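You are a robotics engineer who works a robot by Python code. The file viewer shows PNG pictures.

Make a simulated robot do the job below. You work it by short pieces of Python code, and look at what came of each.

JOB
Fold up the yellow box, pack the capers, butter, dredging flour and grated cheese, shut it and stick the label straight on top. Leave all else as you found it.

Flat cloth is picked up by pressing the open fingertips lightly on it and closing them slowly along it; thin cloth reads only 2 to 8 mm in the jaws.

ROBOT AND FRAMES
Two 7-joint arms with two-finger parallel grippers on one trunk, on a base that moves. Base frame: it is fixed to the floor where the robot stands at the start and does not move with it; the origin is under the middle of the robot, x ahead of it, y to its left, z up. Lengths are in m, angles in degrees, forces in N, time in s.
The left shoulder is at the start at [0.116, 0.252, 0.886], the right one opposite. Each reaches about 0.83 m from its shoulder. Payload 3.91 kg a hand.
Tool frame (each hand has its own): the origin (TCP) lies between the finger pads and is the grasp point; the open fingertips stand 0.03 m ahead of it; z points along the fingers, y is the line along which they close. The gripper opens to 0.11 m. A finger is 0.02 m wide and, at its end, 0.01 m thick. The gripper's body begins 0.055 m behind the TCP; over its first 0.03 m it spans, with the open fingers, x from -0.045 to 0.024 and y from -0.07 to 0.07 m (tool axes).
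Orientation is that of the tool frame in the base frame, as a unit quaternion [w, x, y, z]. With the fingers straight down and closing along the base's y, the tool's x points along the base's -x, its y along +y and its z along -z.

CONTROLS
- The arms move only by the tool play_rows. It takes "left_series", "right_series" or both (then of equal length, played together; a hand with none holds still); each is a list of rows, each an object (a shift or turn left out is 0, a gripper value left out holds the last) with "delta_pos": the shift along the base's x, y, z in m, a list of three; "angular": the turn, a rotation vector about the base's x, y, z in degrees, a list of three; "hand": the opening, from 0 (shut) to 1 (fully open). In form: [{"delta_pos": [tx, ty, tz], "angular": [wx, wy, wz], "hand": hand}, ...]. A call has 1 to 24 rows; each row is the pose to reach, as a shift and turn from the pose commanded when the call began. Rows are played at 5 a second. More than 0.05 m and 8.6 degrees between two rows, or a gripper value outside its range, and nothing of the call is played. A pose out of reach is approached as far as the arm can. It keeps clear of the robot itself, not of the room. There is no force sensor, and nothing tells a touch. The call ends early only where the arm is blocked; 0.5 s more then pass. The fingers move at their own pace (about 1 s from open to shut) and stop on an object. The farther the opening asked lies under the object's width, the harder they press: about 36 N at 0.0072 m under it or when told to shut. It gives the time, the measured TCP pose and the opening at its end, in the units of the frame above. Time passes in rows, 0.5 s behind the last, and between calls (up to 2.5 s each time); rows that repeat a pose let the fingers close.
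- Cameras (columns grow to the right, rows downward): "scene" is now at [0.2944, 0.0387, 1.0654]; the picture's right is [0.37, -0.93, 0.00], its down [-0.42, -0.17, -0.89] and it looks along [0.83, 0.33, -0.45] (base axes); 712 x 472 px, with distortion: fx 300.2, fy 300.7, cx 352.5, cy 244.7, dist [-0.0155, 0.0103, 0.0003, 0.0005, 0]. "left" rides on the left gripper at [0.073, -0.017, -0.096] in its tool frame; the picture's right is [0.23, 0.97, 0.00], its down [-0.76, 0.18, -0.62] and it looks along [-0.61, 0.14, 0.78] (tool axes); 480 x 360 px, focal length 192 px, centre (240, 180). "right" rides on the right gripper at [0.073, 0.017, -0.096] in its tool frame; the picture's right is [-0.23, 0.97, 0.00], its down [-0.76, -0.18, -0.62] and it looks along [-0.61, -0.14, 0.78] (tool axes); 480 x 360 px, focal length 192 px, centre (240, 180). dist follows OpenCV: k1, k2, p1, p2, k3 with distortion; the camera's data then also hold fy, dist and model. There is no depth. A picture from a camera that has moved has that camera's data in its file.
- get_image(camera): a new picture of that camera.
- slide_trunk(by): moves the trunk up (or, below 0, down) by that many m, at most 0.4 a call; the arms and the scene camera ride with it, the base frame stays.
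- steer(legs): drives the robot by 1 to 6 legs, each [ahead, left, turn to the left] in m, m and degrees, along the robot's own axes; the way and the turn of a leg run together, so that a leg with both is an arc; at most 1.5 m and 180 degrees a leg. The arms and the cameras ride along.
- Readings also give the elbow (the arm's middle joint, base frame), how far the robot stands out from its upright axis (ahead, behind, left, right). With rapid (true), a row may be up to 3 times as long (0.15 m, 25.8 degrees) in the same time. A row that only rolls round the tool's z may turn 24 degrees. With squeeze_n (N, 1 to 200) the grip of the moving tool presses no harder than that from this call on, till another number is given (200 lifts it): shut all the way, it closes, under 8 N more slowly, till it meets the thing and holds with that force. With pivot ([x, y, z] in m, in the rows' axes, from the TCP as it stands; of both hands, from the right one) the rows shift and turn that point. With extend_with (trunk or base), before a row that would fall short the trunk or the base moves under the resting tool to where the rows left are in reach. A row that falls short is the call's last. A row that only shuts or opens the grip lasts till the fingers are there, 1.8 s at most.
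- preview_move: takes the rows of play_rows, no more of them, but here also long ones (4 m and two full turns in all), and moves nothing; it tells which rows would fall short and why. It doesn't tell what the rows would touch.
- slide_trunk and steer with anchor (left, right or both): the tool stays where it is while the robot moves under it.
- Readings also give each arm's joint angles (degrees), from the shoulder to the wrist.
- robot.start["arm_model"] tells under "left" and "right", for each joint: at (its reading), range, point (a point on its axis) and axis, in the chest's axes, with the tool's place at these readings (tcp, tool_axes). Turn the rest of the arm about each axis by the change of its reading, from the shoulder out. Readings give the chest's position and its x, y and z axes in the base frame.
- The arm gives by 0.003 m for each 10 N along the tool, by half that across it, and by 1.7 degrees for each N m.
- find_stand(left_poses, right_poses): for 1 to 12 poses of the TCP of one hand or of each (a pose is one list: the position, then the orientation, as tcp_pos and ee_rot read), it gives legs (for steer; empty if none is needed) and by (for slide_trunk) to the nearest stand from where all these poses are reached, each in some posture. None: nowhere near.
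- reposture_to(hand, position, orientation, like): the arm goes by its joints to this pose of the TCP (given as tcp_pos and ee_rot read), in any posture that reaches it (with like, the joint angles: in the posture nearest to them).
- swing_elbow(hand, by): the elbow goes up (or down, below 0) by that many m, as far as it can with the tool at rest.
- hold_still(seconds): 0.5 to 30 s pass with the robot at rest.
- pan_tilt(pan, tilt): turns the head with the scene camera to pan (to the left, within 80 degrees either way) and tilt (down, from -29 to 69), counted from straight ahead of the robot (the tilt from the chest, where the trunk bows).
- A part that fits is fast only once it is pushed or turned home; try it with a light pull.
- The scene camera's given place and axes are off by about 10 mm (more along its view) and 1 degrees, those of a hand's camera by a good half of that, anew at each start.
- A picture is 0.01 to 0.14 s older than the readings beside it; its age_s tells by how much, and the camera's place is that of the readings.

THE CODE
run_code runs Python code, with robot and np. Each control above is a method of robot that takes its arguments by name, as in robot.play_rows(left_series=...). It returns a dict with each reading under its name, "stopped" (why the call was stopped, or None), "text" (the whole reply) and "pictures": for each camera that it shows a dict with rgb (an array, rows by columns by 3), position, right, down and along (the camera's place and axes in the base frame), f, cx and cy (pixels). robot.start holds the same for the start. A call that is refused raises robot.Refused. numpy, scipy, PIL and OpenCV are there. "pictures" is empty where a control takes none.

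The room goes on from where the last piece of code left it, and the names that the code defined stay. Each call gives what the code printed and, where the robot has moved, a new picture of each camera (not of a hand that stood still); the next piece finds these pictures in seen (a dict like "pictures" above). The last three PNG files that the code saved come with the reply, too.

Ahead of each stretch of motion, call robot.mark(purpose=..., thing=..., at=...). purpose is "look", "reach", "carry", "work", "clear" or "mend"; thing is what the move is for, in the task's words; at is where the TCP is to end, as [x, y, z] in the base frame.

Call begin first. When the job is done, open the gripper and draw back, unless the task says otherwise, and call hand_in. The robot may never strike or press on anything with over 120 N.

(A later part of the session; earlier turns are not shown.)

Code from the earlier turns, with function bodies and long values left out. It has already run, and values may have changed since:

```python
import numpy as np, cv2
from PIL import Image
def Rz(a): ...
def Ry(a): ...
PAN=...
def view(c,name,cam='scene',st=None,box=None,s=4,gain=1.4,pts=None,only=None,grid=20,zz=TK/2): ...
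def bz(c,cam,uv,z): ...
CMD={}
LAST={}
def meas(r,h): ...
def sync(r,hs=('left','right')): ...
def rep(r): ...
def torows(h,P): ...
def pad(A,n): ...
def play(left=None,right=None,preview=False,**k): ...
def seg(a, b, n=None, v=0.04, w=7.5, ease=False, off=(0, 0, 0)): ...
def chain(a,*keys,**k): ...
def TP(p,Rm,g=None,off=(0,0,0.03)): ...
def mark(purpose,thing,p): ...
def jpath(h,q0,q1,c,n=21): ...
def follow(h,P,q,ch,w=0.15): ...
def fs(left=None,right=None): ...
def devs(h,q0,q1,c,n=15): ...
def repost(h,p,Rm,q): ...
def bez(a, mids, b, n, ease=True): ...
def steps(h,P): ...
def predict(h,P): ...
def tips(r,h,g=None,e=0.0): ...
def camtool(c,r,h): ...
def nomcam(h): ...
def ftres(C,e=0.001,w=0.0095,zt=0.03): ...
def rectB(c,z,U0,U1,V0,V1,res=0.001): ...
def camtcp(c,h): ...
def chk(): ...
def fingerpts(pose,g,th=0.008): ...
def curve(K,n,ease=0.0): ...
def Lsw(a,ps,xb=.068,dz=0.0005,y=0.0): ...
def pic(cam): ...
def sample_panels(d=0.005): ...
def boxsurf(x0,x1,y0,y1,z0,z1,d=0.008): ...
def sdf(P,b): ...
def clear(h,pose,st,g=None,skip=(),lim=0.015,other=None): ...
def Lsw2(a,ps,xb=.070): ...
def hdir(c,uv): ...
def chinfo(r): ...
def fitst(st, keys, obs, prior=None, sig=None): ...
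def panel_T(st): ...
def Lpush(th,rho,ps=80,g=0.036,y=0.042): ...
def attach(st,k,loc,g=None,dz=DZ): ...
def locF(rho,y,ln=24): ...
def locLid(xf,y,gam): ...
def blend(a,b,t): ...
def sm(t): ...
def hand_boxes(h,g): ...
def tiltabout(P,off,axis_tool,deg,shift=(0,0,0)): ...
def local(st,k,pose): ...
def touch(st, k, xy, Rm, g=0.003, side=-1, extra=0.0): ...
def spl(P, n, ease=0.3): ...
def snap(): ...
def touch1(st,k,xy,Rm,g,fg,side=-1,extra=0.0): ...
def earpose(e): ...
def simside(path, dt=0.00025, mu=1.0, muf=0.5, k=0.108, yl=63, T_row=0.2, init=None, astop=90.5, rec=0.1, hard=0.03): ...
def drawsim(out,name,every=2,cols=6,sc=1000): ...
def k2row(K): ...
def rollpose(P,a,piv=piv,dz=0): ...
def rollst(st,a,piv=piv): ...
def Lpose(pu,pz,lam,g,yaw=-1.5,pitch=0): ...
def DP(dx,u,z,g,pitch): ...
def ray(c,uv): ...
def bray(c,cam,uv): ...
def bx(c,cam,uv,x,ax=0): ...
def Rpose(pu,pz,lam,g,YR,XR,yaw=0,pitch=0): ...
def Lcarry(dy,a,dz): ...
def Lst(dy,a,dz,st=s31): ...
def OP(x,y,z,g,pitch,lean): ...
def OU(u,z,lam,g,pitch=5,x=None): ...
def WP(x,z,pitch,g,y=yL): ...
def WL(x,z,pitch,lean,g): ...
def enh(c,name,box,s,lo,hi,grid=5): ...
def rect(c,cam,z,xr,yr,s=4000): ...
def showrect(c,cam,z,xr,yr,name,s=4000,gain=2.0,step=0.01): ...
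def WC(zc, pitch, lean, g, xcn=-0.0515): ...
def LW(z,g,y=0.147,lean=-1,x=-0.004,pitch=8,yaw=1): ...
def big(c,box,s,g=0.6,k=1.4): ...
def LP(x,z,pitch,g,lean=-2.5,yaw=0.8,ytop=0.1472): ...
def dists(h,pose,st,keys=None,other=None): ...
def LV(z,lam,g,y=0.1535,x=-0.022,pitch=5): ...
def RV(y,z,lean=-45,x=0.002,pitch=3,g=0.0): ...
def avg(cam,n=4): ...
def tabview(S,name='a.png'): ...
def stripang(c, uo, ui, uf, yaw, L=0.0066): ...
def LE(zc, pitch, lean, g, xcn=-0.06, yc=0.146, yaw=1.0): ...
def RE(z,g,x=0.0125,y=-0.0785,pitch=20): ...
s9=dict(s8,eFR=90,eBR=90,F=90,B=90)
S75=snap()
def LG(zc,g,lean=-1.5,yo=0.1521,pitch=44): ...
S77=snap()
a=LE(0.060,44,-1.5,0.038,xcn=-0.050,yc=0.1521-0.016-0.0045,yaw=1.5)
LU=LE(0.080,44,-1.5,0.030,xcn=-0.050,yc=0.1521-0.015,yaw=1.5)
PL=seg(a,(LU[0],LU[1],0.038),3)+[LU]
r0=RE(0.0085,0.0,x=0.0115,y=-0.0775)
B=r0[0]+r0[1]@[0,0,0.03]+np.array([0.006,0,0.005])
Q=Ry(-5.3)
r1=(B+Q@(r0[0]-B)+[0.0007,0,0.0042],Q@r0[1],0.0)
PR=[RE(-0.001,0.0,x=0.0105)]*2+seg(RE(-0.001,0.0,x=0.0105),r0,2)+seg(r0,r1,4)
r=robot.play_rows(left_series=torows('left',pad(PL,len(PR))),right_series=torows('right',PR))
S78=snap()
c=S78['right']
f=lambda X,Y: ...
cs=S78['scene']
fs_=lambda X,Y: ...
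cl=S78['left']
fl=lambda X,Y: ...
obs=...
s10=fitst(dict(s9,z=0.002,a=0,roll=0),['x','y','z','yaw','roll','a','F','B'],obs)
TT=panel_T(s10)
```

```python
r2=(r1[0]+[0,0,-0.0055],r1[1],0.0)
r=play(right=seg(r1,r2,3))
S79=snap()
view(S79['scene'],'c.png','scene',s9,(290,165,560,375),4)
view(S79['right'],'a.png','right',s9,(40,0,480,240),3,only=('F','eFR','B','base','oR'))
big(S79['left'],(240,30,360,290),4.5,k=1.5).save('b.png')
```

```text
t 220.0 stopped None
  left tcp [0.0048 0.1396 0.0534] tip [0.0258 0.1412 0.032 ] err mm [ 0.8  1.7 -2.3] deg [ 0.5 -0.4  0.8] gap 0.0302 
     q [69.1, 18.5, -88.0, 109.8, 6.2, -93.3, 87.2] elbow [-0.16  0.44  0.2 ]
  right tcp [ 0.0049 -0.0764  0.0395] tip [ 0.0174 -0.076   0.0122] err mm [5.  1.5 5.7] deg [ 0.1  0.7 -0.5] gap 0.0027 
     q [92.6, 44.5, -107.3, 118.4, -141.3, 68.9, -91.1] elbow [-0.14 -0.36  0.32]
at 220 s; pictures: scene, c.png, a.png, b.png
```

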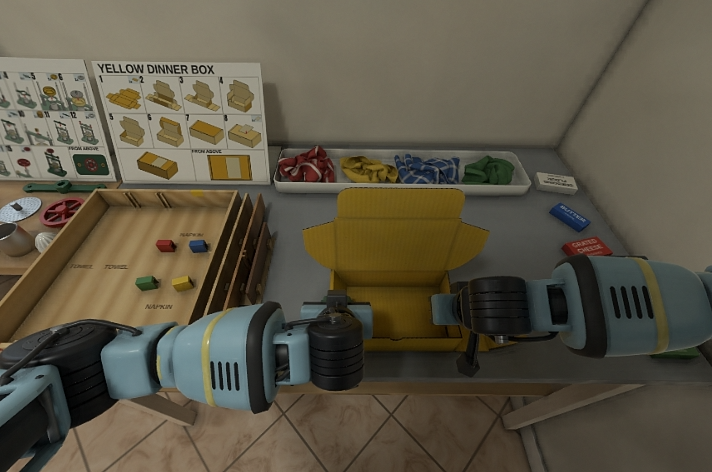

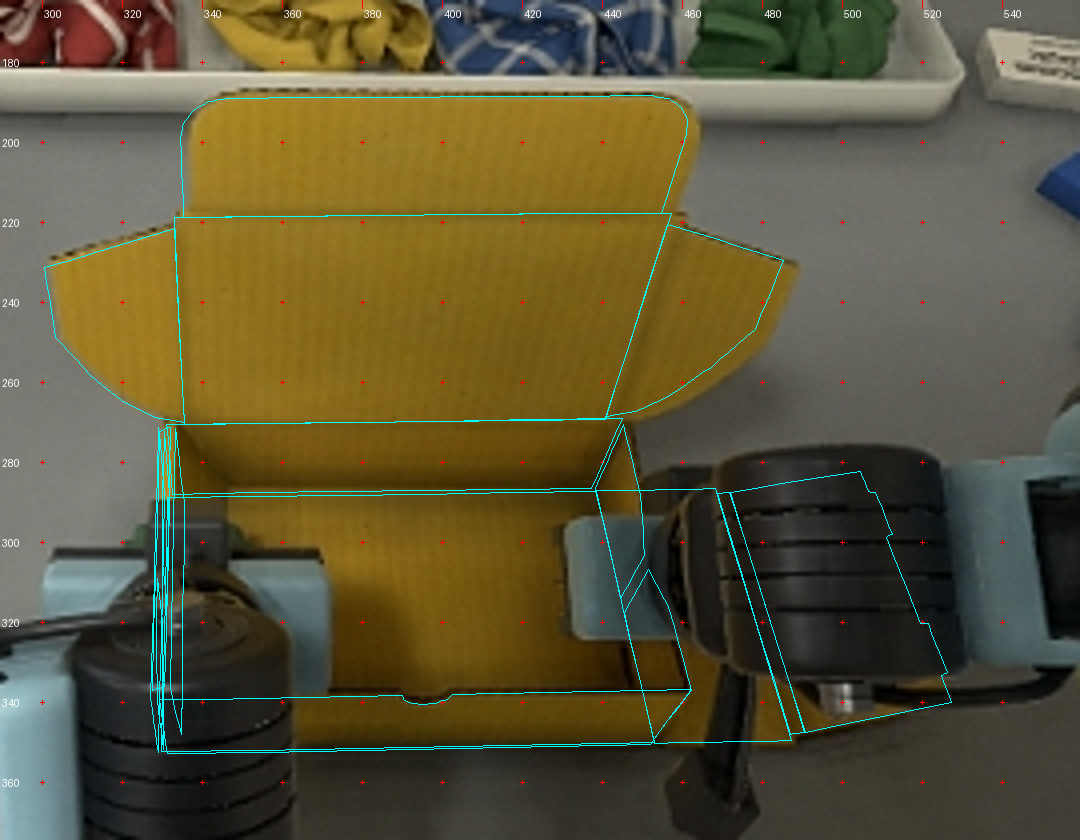

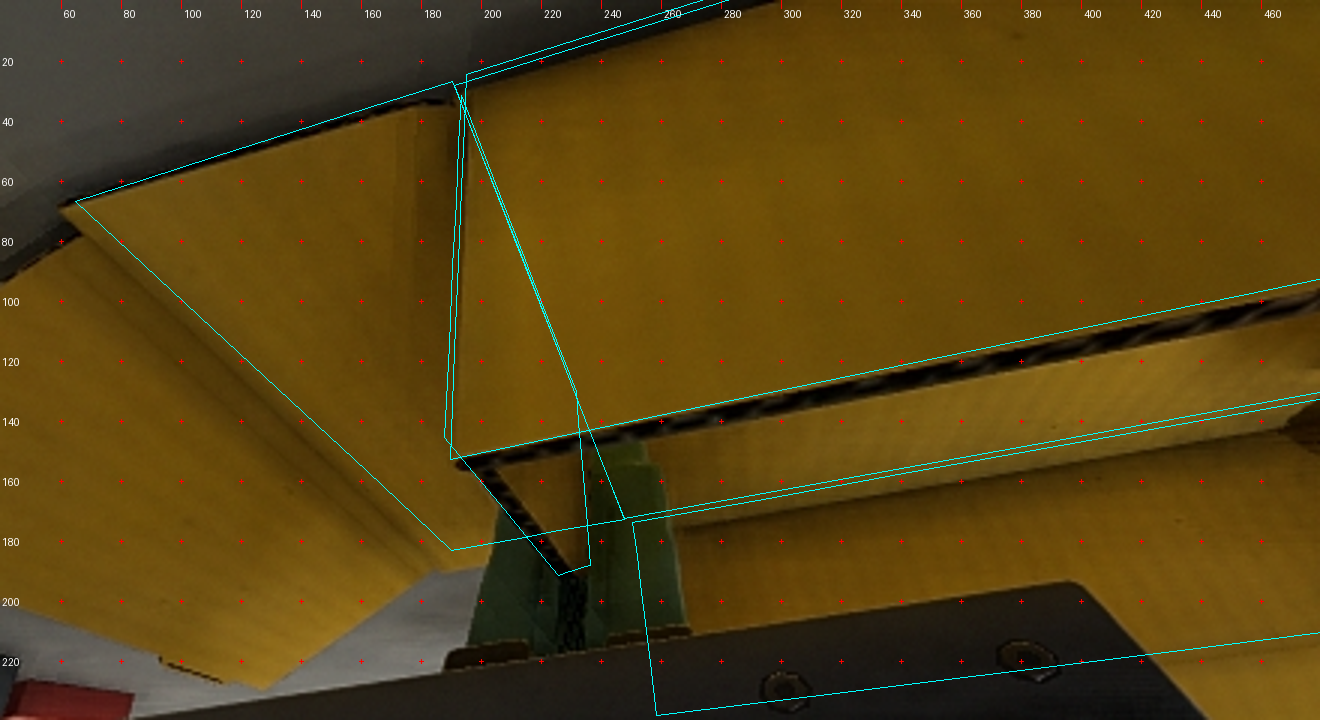

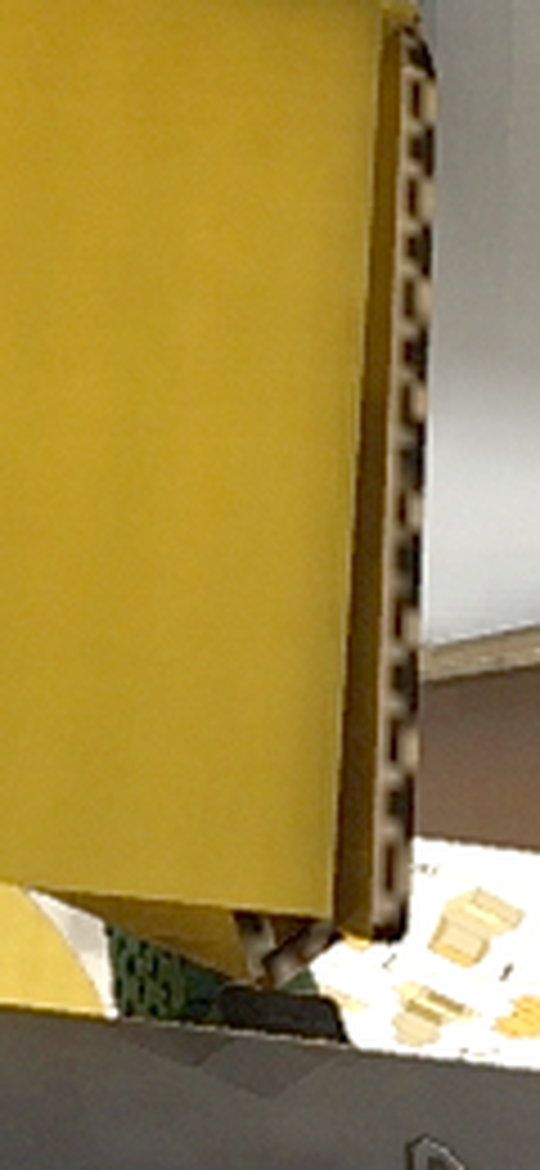

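```python
LU2=LE(0.081,44,-1.5,0.030,xcn=-0.044,yc=0.1490-0.015,yaw=0.3)
r2u=(r2[0]+[0,0,0.0028],r2[1],0.0)
B=r2u[0]+r2u[1]@[0,0,0.03]+np.array([0.006,0,0.005]);Q=Ry(-4.0)
r3=(B+Q@(r2u[0]-B)+[0.0005,0,0.0028],Q@r2u[1],0.0)
PR=[r2,r2u,r2u]+seg(r2u,r3,4)
predict('right',PR);print(clear('right',r3,s9,lim=0.01,skip=('eFR','eBR')))
r=play(left=seg(LU,LU2,2),right=PR,squeeze_n=4)
S80=snap()
s11=dict(s9,x=0.008,y=0.0325,yaw=0.5)
view(S80['scene'],'c.png','scene',s11,(290,165,560,375),4)
view(S80['right'],'a.png','right',s11,(40,0,480,240),3,only=('F','eFR','B','base','oR'))
big(S80['left'],(240,20,370,290),4.5,k=1.5).save('b.png')
```

```text
right err 0.0 margin [80. 68. 41. 23. 14. 43. 79.] step 2.0 end [  85.   46. -102.  121. -150.   72.  -91.] elbow end [-0.16 -0.37  0.3 ] y range -0.37 -0.36
base:f+tip:4 oR:f-tip:4 table:f+tip:7
t 221.8 stopped None
  left tcp [0.0104 0.1347 0.0543] tip [0.0314 0.1359 0.0329] err mm [ 0.4  0.2 -2.4] deg [ 0.4 -0.4  1.1] gap 0.0303 
     q [69.5, 18.3, -87.8, 109.0, 6.6, -91.9, 86.3] elbow [-0.16  0.43  0.2 ]
  right tcp [ 0.0022 -0.0773  0.0387] tip [ 0.0166 -0.077   0.0124] err mm [3.3 0.6 0.7] deg [ 0.1  0.5 -0.8] gap 0.0036 
     q [91.1, 45.0, -107.8, 120.4, -148.2, 70.3, -87.5] elbow [-0.15 -0.36  0.32]
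at 222 s; pictures: scene, right, left, c.png, a.png, b.png
```

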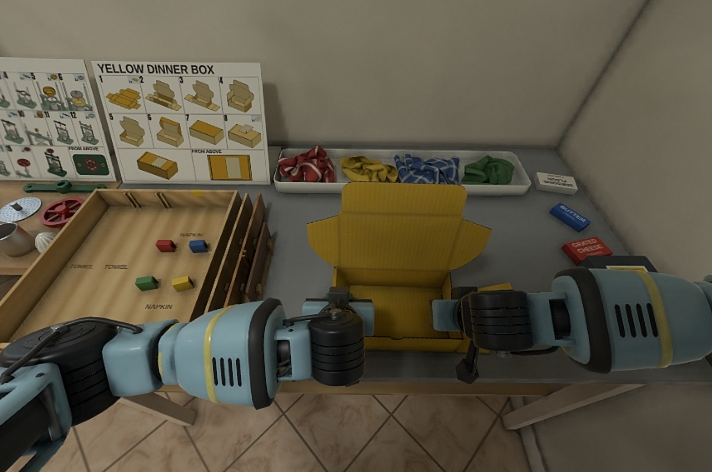

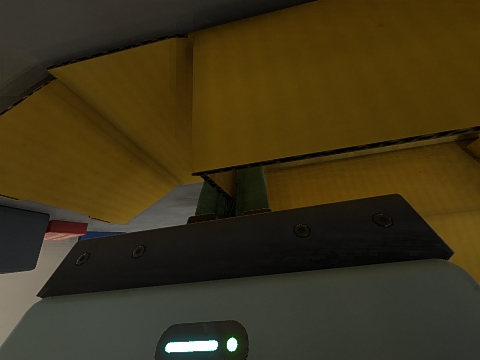

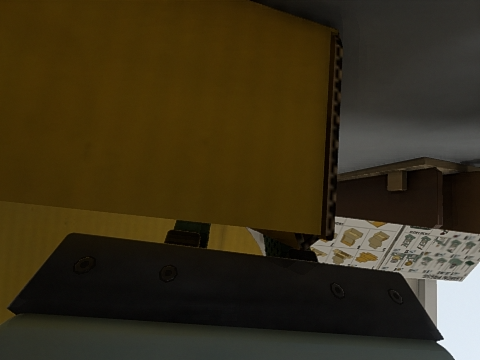

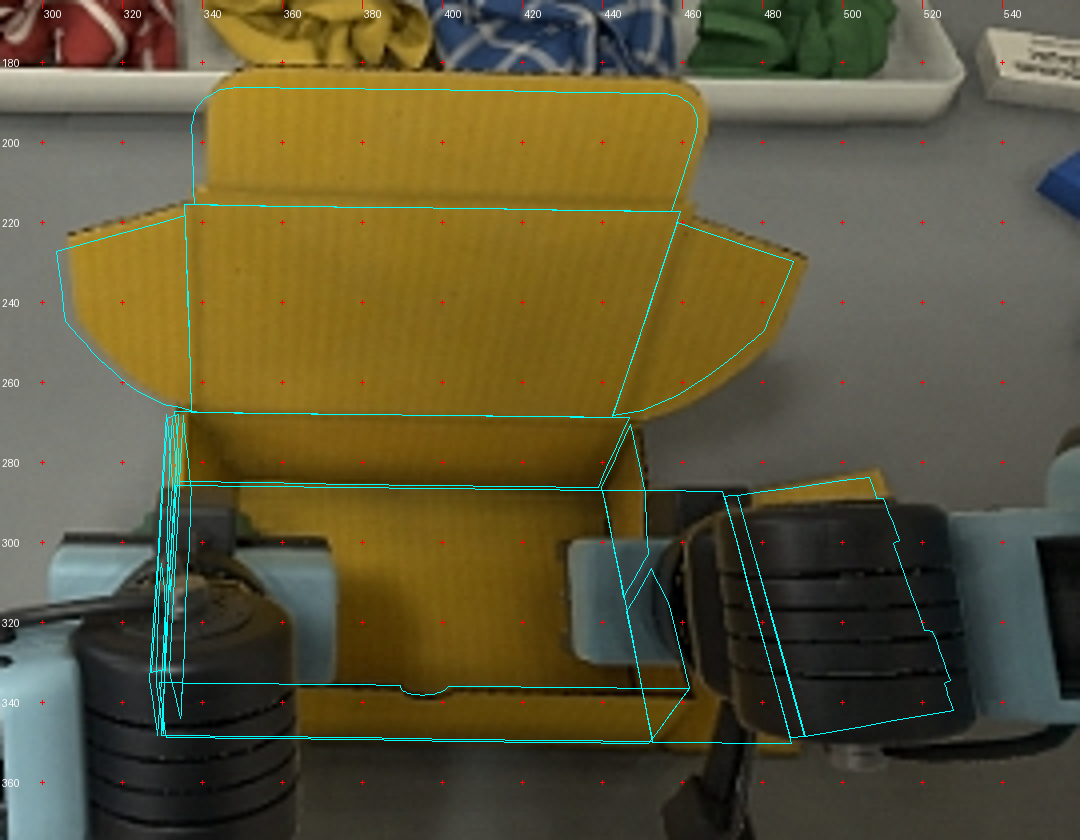

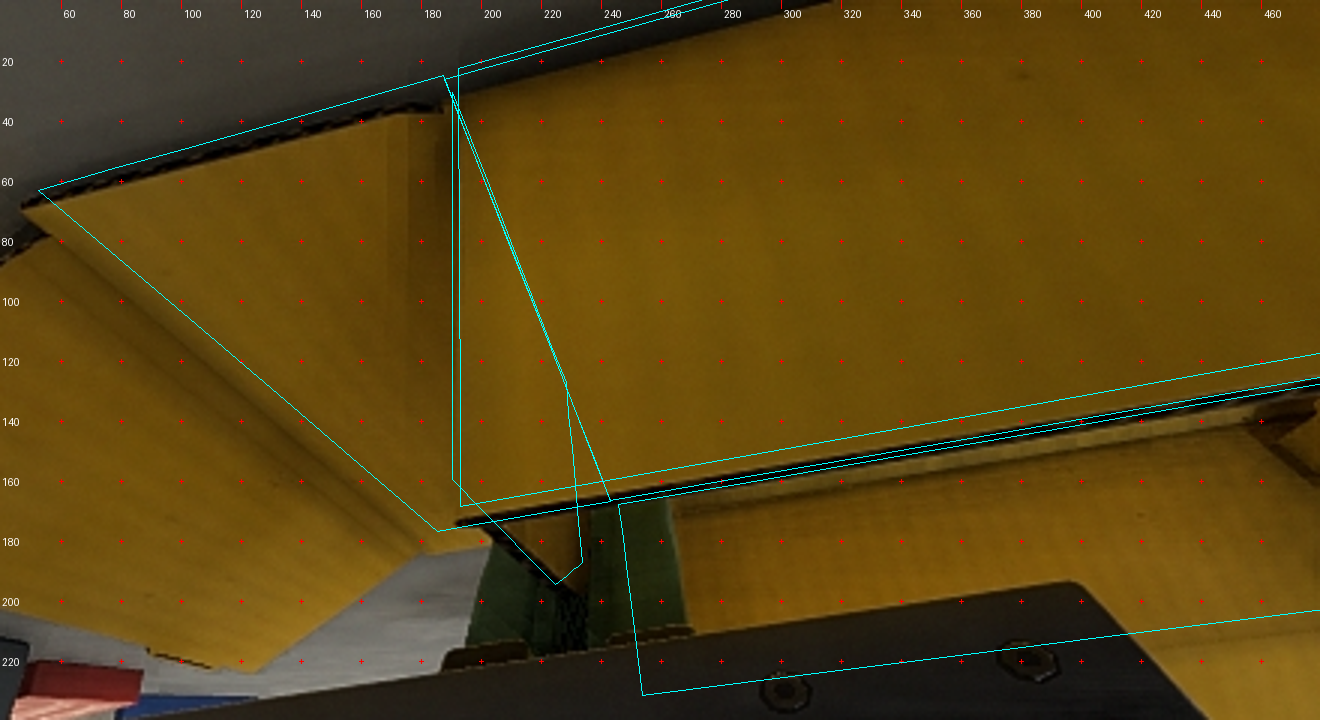

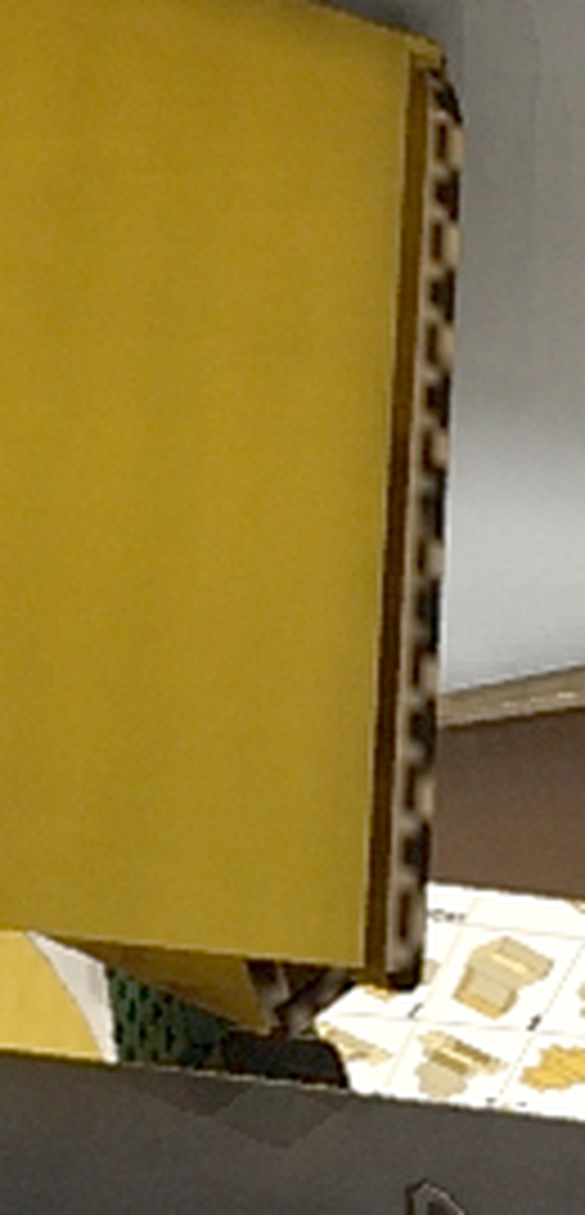

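```python
k1=LE(0.076,44,-1.5,0.030,xcn=-0.039,yc=0.1482-0.015,yaw=-0.3)
k2=LE(0.071,44,-1.5,0.030,xcn=-0.039,yc=0.1482-0.015,yaw=-0.3)
k3=LE(0.060,44,-1.5,0.036,xcn=-0.039,yc=0.1482-0.0165,yaw=-0.3)
PL=[k1,k2]+[(p[0],p[1],0.036) for p in seg(k2,k3,4)]
mark('work','top of the left wall of the yellow box',PL[-1][0])
r=play(left=PL,squeeze_n=200)
S81=snap()
M=Image.new('RGB',(1900,1200));M.paste(big(S77['left'],(250,150,350,300),8,g=0.55,k=1.4),(0,0));M.paste(big(S81['left'],(230,150,367,300),8,g=0.55,k=1.4),(800,0));M.save('b.png')
```

```text
t 223.1 stopped None
  left tcp [0.0158 0.1321 0.0433] tip [0.0363 0.133  0.0214] err mm [ 0.7 -0.3  7.6] deg [0.4 0.9 0.8] gap 0.0364 
     q [69.5, 17.8, -88.1, 105.9, 8.1, -88.8, 85.5] elbow [-0.16  0.43  0.2 ]
  right tcp [ 0.001  -0.0765  0.0392] tip [ 0.0154 -0.0763  0.0129] err mm [2.1 1.4 1.2] deg [-0.1  0.7 -0.6] gap 0.0045 
     q [91.0, 44.8, -108.0, 120.0, -148.0, 70.0, -87.9] elbow [-0.15 -0.36  0.32]
at 223 s; pictures: scene, left, b.png
```

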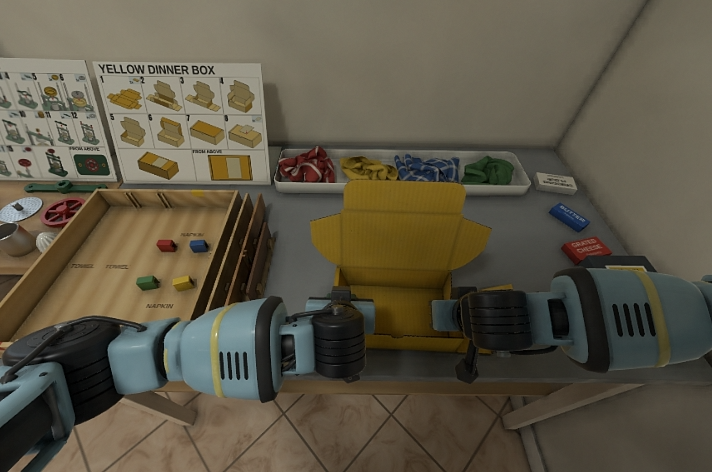

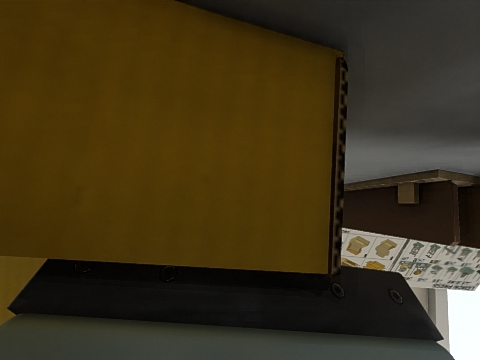

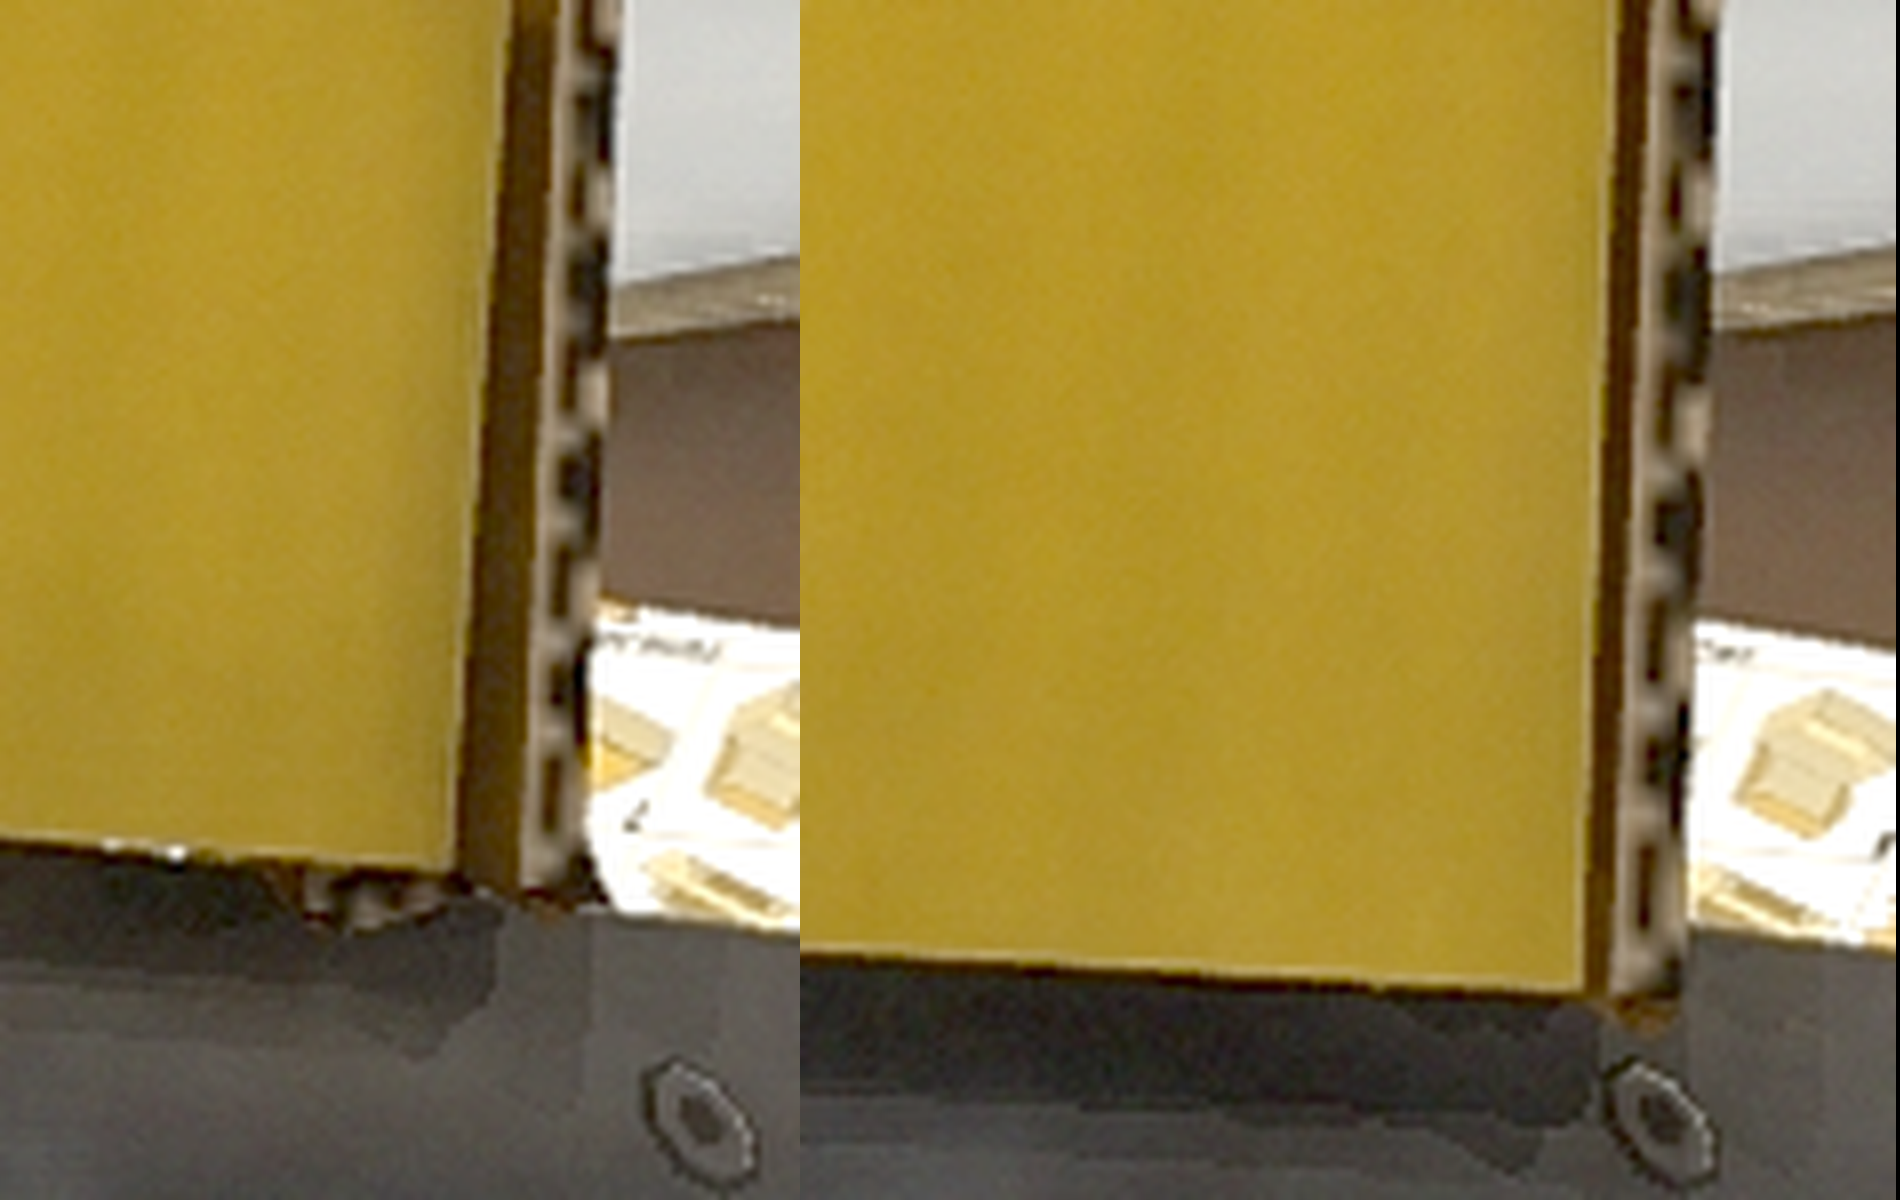

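```python
c=S81['left'];f=lambda X,Y:(230+(X-800)/8-.5,150+Y/8-.5)
ft=bz(c,'left',(341,52),0.002);print('foot',ft)
print('outer top outer edge',bx(c,'left',f(1680,990),ft[0]),'front end',bx(c,'left',f(1585,990),ft[0]))
for n,u0,u1 in (('S74',(293,58),(285.5,253)),('S75',(288,62),(285.5,255))):
    c=globals()[n]['left'];ft=bz(c,'left',u0,0.002);print(n,'foot',ft,'top',bx(c,'left',u1,ft[0]))
view(S81['scene'],'c.png','scene',dict(s11,x=0.011,y=0.031,yaw=-1),(290,165,560,375),4)
```

```text
foot [-0.0534  0.1475  0.002 ]
outer top outer edge [-0.0534  0.1502  0.0701] front end [-0.0534  0.1466  0.0703]
S74 foot [-0.0612  0.1497  0.002 ] top [-0.0612  0.1507  0.0684]
S75 foot [-0.0602  0.1502  0.002 ] top [-0.0602  0.1512  0.0681]
at 223 s; pictures: c.png
```

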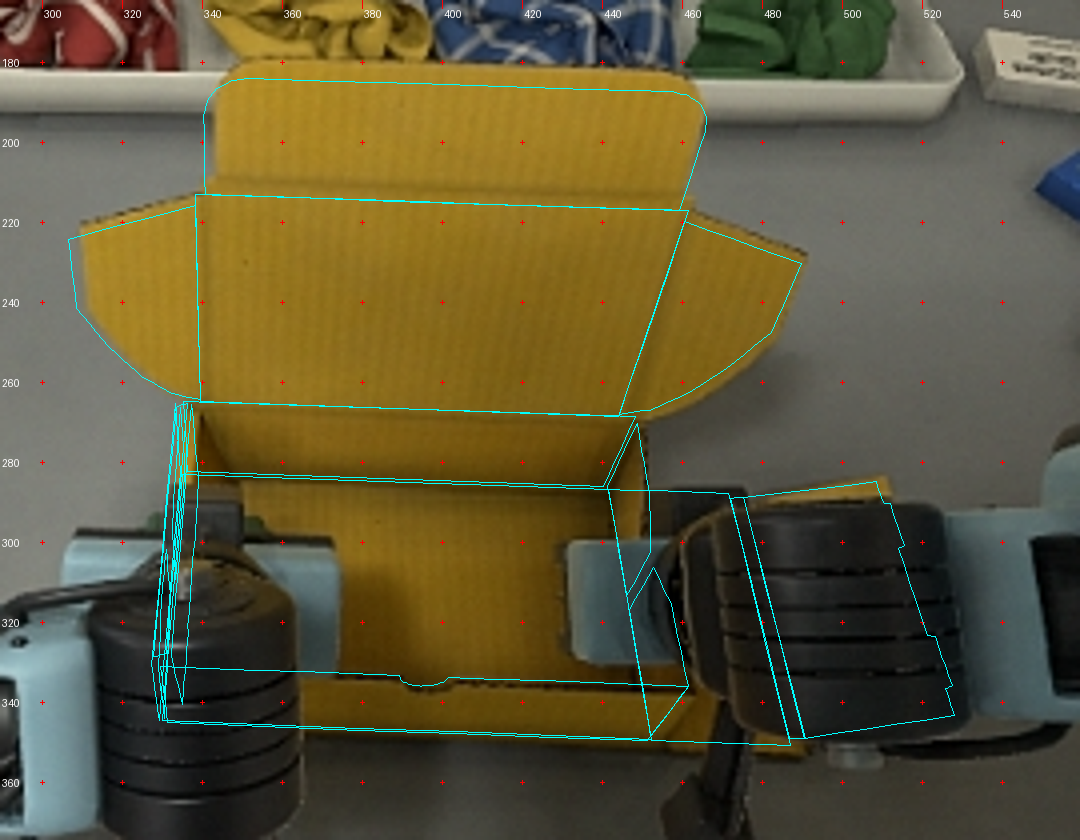

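```python
tipR=r3[0]+r3[1]@[0,0,0.03];Q=Rz(-2.0)
r4=(tipR+Q@(r3[0]-tipR)+[0,-0.003,0],Q@r3[1],0.0)
YW=-1.2
K=[LE(0.066,44,-1.5,0.036,xcn=-0.039,yc=0.1482-0.0165,yaw=-0.3),LE(0.073,44,-1.5,0.030,xcn=-0.039,yc=0.1482-0.0145,yaw=-0.6),LE(0.077,44,-2.0,0.018,xcn=-0.039,yc=0.1400,yaw=YW),LE(0.077,44,-2.7,0.0,xcn=-0.039,yc=0.1443,yaw=YW)]
k3=LE(0.059,44,-4.5,0.0,xcn=-0.039,yc=0.1440,yaw=YW)
PL=K+[K[-1]]+seg(K[-1],k3,6)
mark('work','left inner wall of the yellow box',PL[-1][0])
r=play(left=PL,right=[r4],squeeze_n=11)
print([k for k in r if k not in ('stopped','text','t','pictures') and not k.startswith(('left','right'))])
S82=snap()
M=Image.new('RGB',(1900,1200));M.paste(big(S75['left'],(230,150,330,300),8,g=0.55,k=1.4),(0,0));M.paste(big(S82['left'],(220,150,357,300),8,g=0.55,k=1.4),(800,0));M.save('b.png')
```

```text
t 225.8 stopped None
  left tcp [0.0148 0.1444 0.0457] tip [0.0355 0.1457 0.0241] err mm [-0.3 -1.6 10.9] deg [-0.4  0.3  0.4] gap 0.0149 
     q [70.2, 19.6, -88.9, 107.6, 7.9, -89.3, 84.1] elbow [-0.16  0.44  0.2 ]
  right tcp [ 0.0022 -0.0789  0.0383] tip [ 0.0169 -0.0792  0.0121] err mm [3.4 1.5 0.3] deg [ 0.1  0.  -0.8] gap 0.0027 
     q [90.4, 44.7, -107.5, 120.0, -148.9, 71.3, -85.6] elbow [-0.15 -0.36  0.31]
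['trunk travel left (down, up)', 'robot x, y, heading', 'stands out', 'chest position', 'chest axes', 'head pan, tilt']
at 226 s; pictures: scene, left, b.png
```

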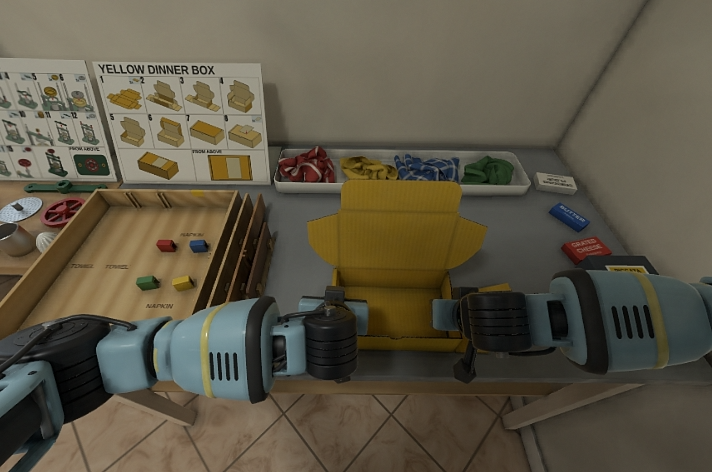

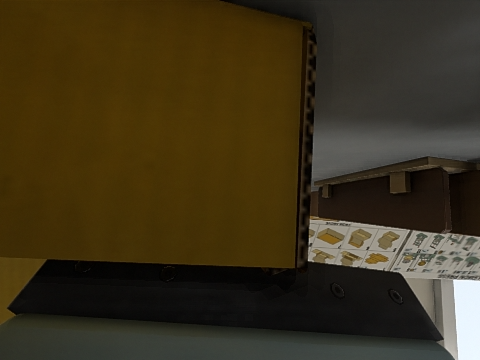

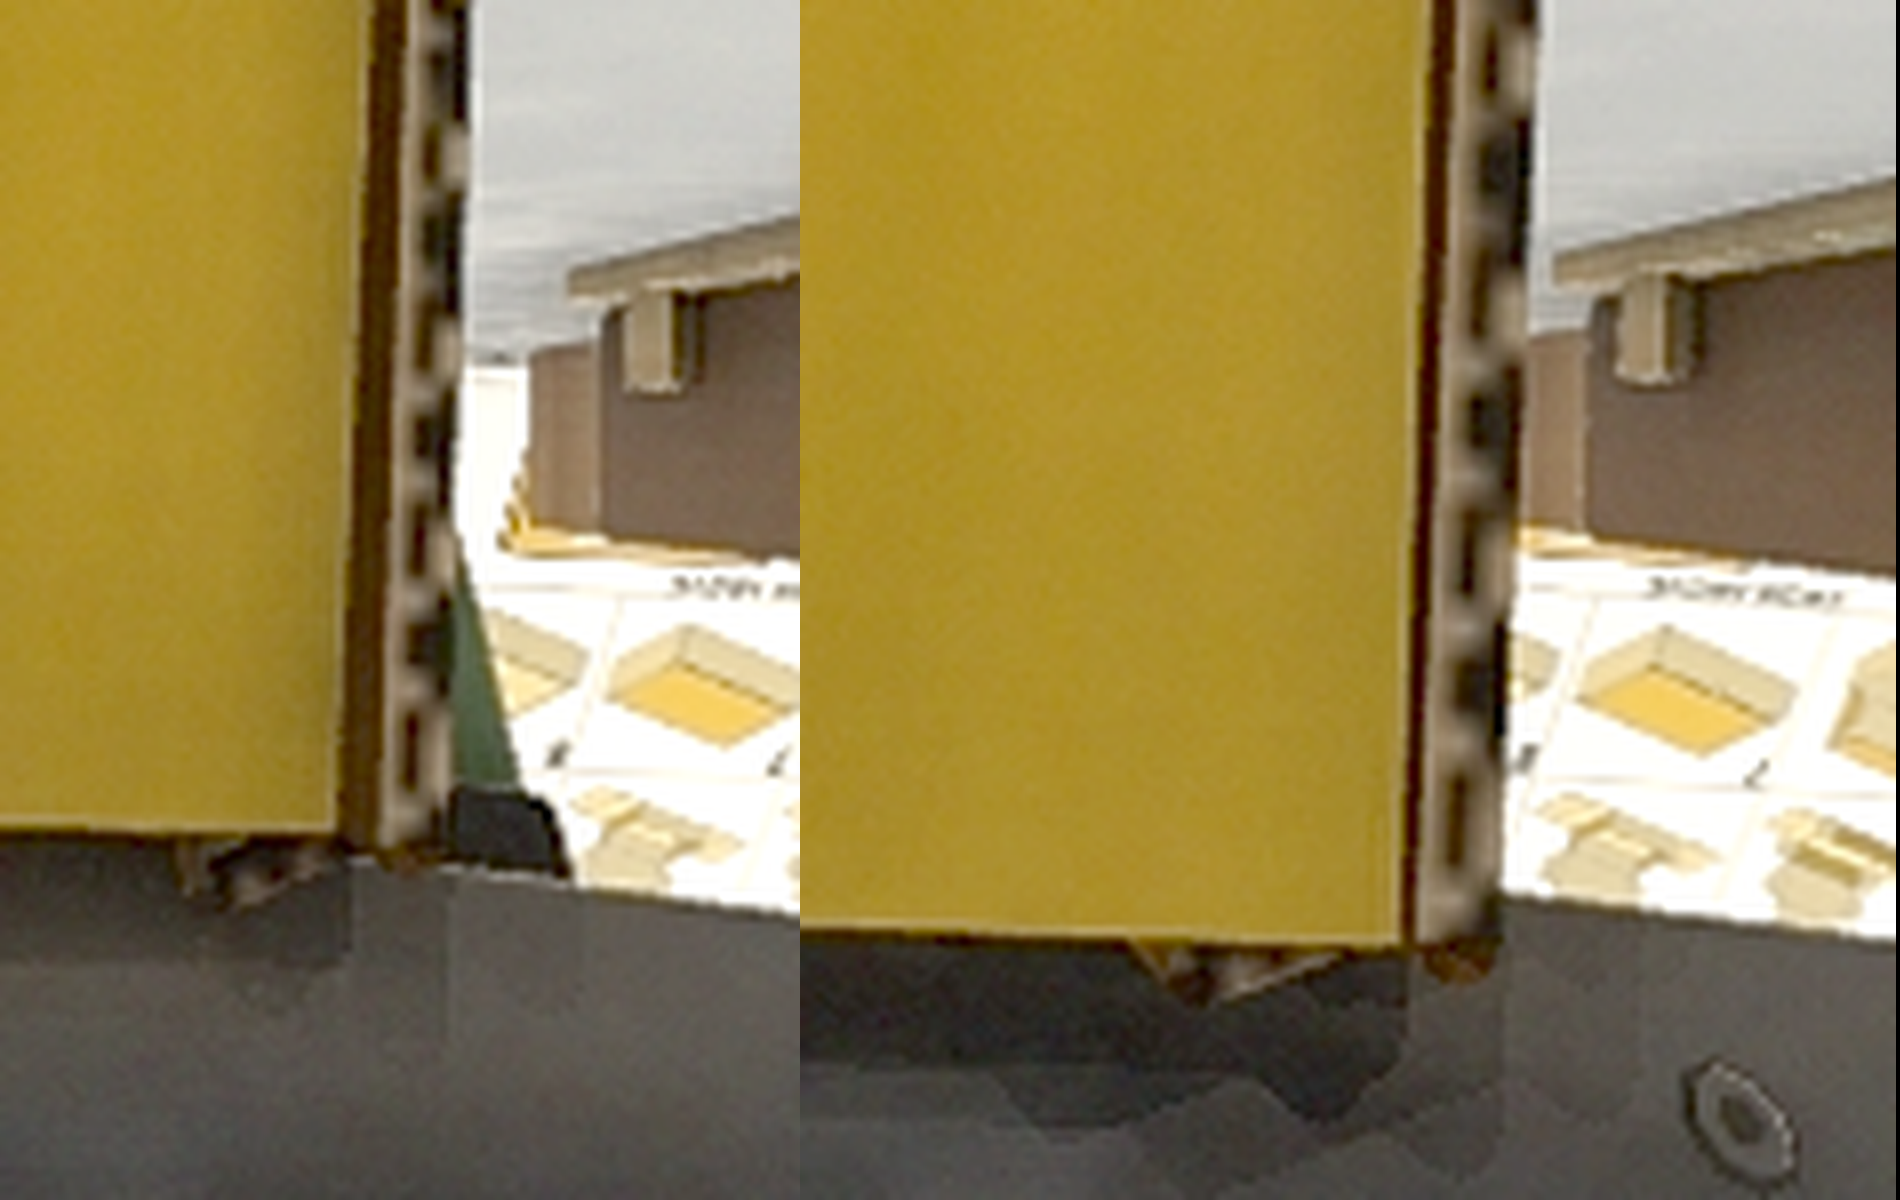

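```python
print(meas(LAST['r'],'left'), meas(LAST['r'],'right'))
print(PAN.keys() if hasattr(PAN,'keys') else PAN)
print(s11)
```

```text
(array([0.0148, 0.1444, 0.0457]), array([[-0.7225,  0.0147,  0.6912],
       [ 0.0594,  0.9974,  0.0409],
       [-0.6888,  0.0706, -0.7215]])) (array([ 0.0022, -0.0789,  0.0383]), array([[-0.8723,  0.009 ,  0.4888],
       [ 0.0056,  0.9999, -0.0085],
       [-0.4889, -0.0047, -0.8724]]))
dict_keys(['base', 'F', 'B', 'lid', 'tuck', 'eFL', 'eBL', 'oL', 'sL', 'iL', 'dL', 'eFR', 'eBR', 'oR', 'sR', 'iR', 'dR'])
{'x': 0.008, 'y': 0.0325, 'yaw': 0.5, 'F': 90, 'B': 90, 'lid': -7, 'tuck': 0, 'eBR': 90, 'eFR': 90, 'eFL': 88, 'eBL': 90, 'oL': 90, 'sL': 58, 'iL': 120, 'roll': 0, 'z': 0, 'a': 0, 'oR': 0, 'sR': 12, 'iR': 11.230463432181686}
at 226 s; pictures: none, as the robot has not moved
```

```python
A={k:avg(k,4) for k in ('scene','left','right')}
big(A['scene'],(200,130,560,400),3.5,0.7,1.2).save('a.png')
big(A['left'],(0,0,480,360),2.6,0.6,1.3).save('b.png')
big(A['right'],(0,0,480,360),2.6,0.6,1.3).save('c.png')
print(PAN)
print(LAST['r']['text'])
```

```text
{'base': (None, None, None, [(-0.0675, -0.115), (0.0675, -0.115), (0.0675, 0.115), (-0.0675, 0.115)]), 'F': ('base', (-0.0675, 0), (0, 1, 0), [(-0.0675, -0.1124), (-0.0675, 0.1124), (-0.1328, 0.1124), (-0.1328, 0.0105), (np.float64(-0.1328), np.float64(0.0105)), (np.float64(-0.12755), np.float64(0.009093266739736606)), (np.float64(-0.1237067332602634), np.float64(0.0052499999999999995)), (np.float64(-0.1223), np.float64(0.0)), (np.float64(-0.1237067332602634), np.float64(-0.0052499999999999995)), (np.float64(-0.12755), np.float64(-0.009093266739736606)), (np.float64(-0.1328), np.float64(-0.0105)), (-0.1328, -0.1124)]), 'B': ('base', (0.0675, 0), (0, -1, 0), [(0.0675, -0.1124), (0.1335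, -0.1124), (0.1335, 0.1124), (0.0675, 0.1124)]), 'lid': ('B', (0.1335, 0), (0, -1, 0), [(0.1335, -0.104), (0.264, -0.104), (0.264, 0.104), (0.1335, 0.104)]), 'tuck': ('lid', (0.264, 0), (0, -1, 0), [(0.264, -0.1), (np.float64(0.304), np.float64(-0.1)), (np.float64(0.3108883017825716), np.float64(-0.09862983158520316)), (np.float64(0.31672792206135786), np.float64(-0.09472792206135786)), (np.float64(0.32062983158520314), np.float64(-0.08888830178257162)), (np.float64(0.322), np.float64(-0.082)), (np.float64(0.322), np.float64(0.082)), (np.float64(0.32062983158520314), np.float64(0.08888830178257162)), (np.float64(0.31672792206135786), np.float64(0.09472792206135786)), (np.float64(0.3108883017825716), np.float64(0.09862983158520316)), (np.float64(0.304), np.float64(0.1)), (0.264, 0.1)]), 'eFL': ('F', (0, 0.1124), (1, 0, 0), [(-0.0695, 0.1124), (-0.0695, 0.176), (-0.115, 0.176), (-0.1275, 0.151), (-0.129, 0.1124)]), 'eBL': ('B', (0, 0.1124), (1, 0, 0), [(0.0695, 0.1124), (0.0695, 0.176), (0.115, 0.176), (0.1285, 0.151), (0.13, 0.1124)]), 'oL': ('base', (0, 0.115), (1, 0, 0), [(-0.068, 0.115), (0.068, 0.115), (0.068, 0.18), (-0.068, 0.18)]), 'sL': ('oL', (0, 0.18), (1, 0, 0), [(-0.065, 0.18), (0.065, 0.18), (0.065, 0.1865), (-0.065, 0.1865)]), 'iL': ('sL', (0, 0.1865), (1, 0, 0), [(-0.065, 0.1865), (0.065, 0.1865), (0.0615, 0.251), (0.049, 0.251), (0.048, 0.254), (0.024, 0.254), (0.023, 0.251), (-0.023, 0.251), (-0.024, 0.254), (-0.048, 0.254), (-0.049, 0.251), (-0.0615, 0.251)]), 'dL': ('lid', (0, 0.104), (1, 0, 0), [(0.135, 0.104), (0.139, 0.118), (0.15, 0.132), (0.17, 0.147), (0.195, 0.1605), (0.237, 0.1605), (0.258, 0.104)]), 'eFR': ('F', (0, -0.1124), (-1, 0, 0), [(-0.0695, -0.1124), (-0.0695, -0.176), (-0.115, -0.176), (-0.1275, -0.151), (-0.129, -0.1124)]), 'eBR': ('B',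 (0, -0.1124), (-1, 0, 0), [(0.0695, -0.1124), (0.0695, -0.176), (0.115, -0.176), (0.1285, -0.151), (0.13, -0.1124)]), 'oR': ('base', (0, -0.115), (-1, 0, 0), [(-0.068, -0.115), (0.068, -0.115), (0.068, -0.18), (-0.068, -0.18)]), 'sR': ('oR', (0, -0.18), (-1, 0, 0), [(-0.065, -0.18), (0.065, -0.18), (0.065, -0.1865), (-0.065, -0.1865)]), 'iR': ('sR', (0, -0.1865), (-1, 0, 0), [(-0.065, -0.1865), (0.065, -0.1865), (0.0615, -0.251), (0.049, -0.251), (0.048, -0.254), (0.024, -0.254), (0.023, -0.251), (-0.023, -0.251), (-0.024, -0.254), (-0.048, -0.254), (-0.049, -0.251), (-0.0615, -0.251)]), 'dR': ('lid', (0, -0.104), (-1, 0, 0), [(0.135, -0.104), (0.139, -0.118), (0.15, -0.132), (0.17, -0.147), (0.195, -0.1605), (0.237, -0.1605), (0.258, -0.104)])}
t: 225.8
left_tcp_pos: [0.6728, 0.2527, 0.8445]
left_ee_rot: [0.358, -0.169, 0.912, 0.105]
left_finger_gap: 0.0149
left_joint angles: [70.2, 19.6, -88.9, 107.6, 7.9, -89.3, 84.1]
left_elbow: [0.396, 0.4548, 0.9994]
right_tcp_pos: [0.7502, 0.0428, 0.8371]
right_ee_rot: [0.248, -0.193, 0.948, 0.048]
right_finger_gap: 0.0027
right_joint angles: [90.4, 44.7, -107.5, 120.0, -148.9, 71.3, -85.6]
right_elbow: [0.7239, -0.2751, 1.1131]
left joints allow a turn about the tool's z of: [310.0, -140.0]
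right joints allow a turn about the tool's z of: [300.0, -110.0]
trunk travel left (down, up): [-0.46, 0.055]
robot x, y, heading: [0.2707, 0.0229, 25.0]
stands out: [0.489, 0.28, 0.39, 0.537]
chest position: [0.2904, 0.0357, 1.2108]
chest axes: [[0.856, 0.4031, -0.3238], [-0.426, 0.9047, -0.0001], [0.2929, 0.1381, 0.9461]]
head pan, tilt: [0.0, 49.9]
at 226 s; pictures: a.png, b.png, c.png
```

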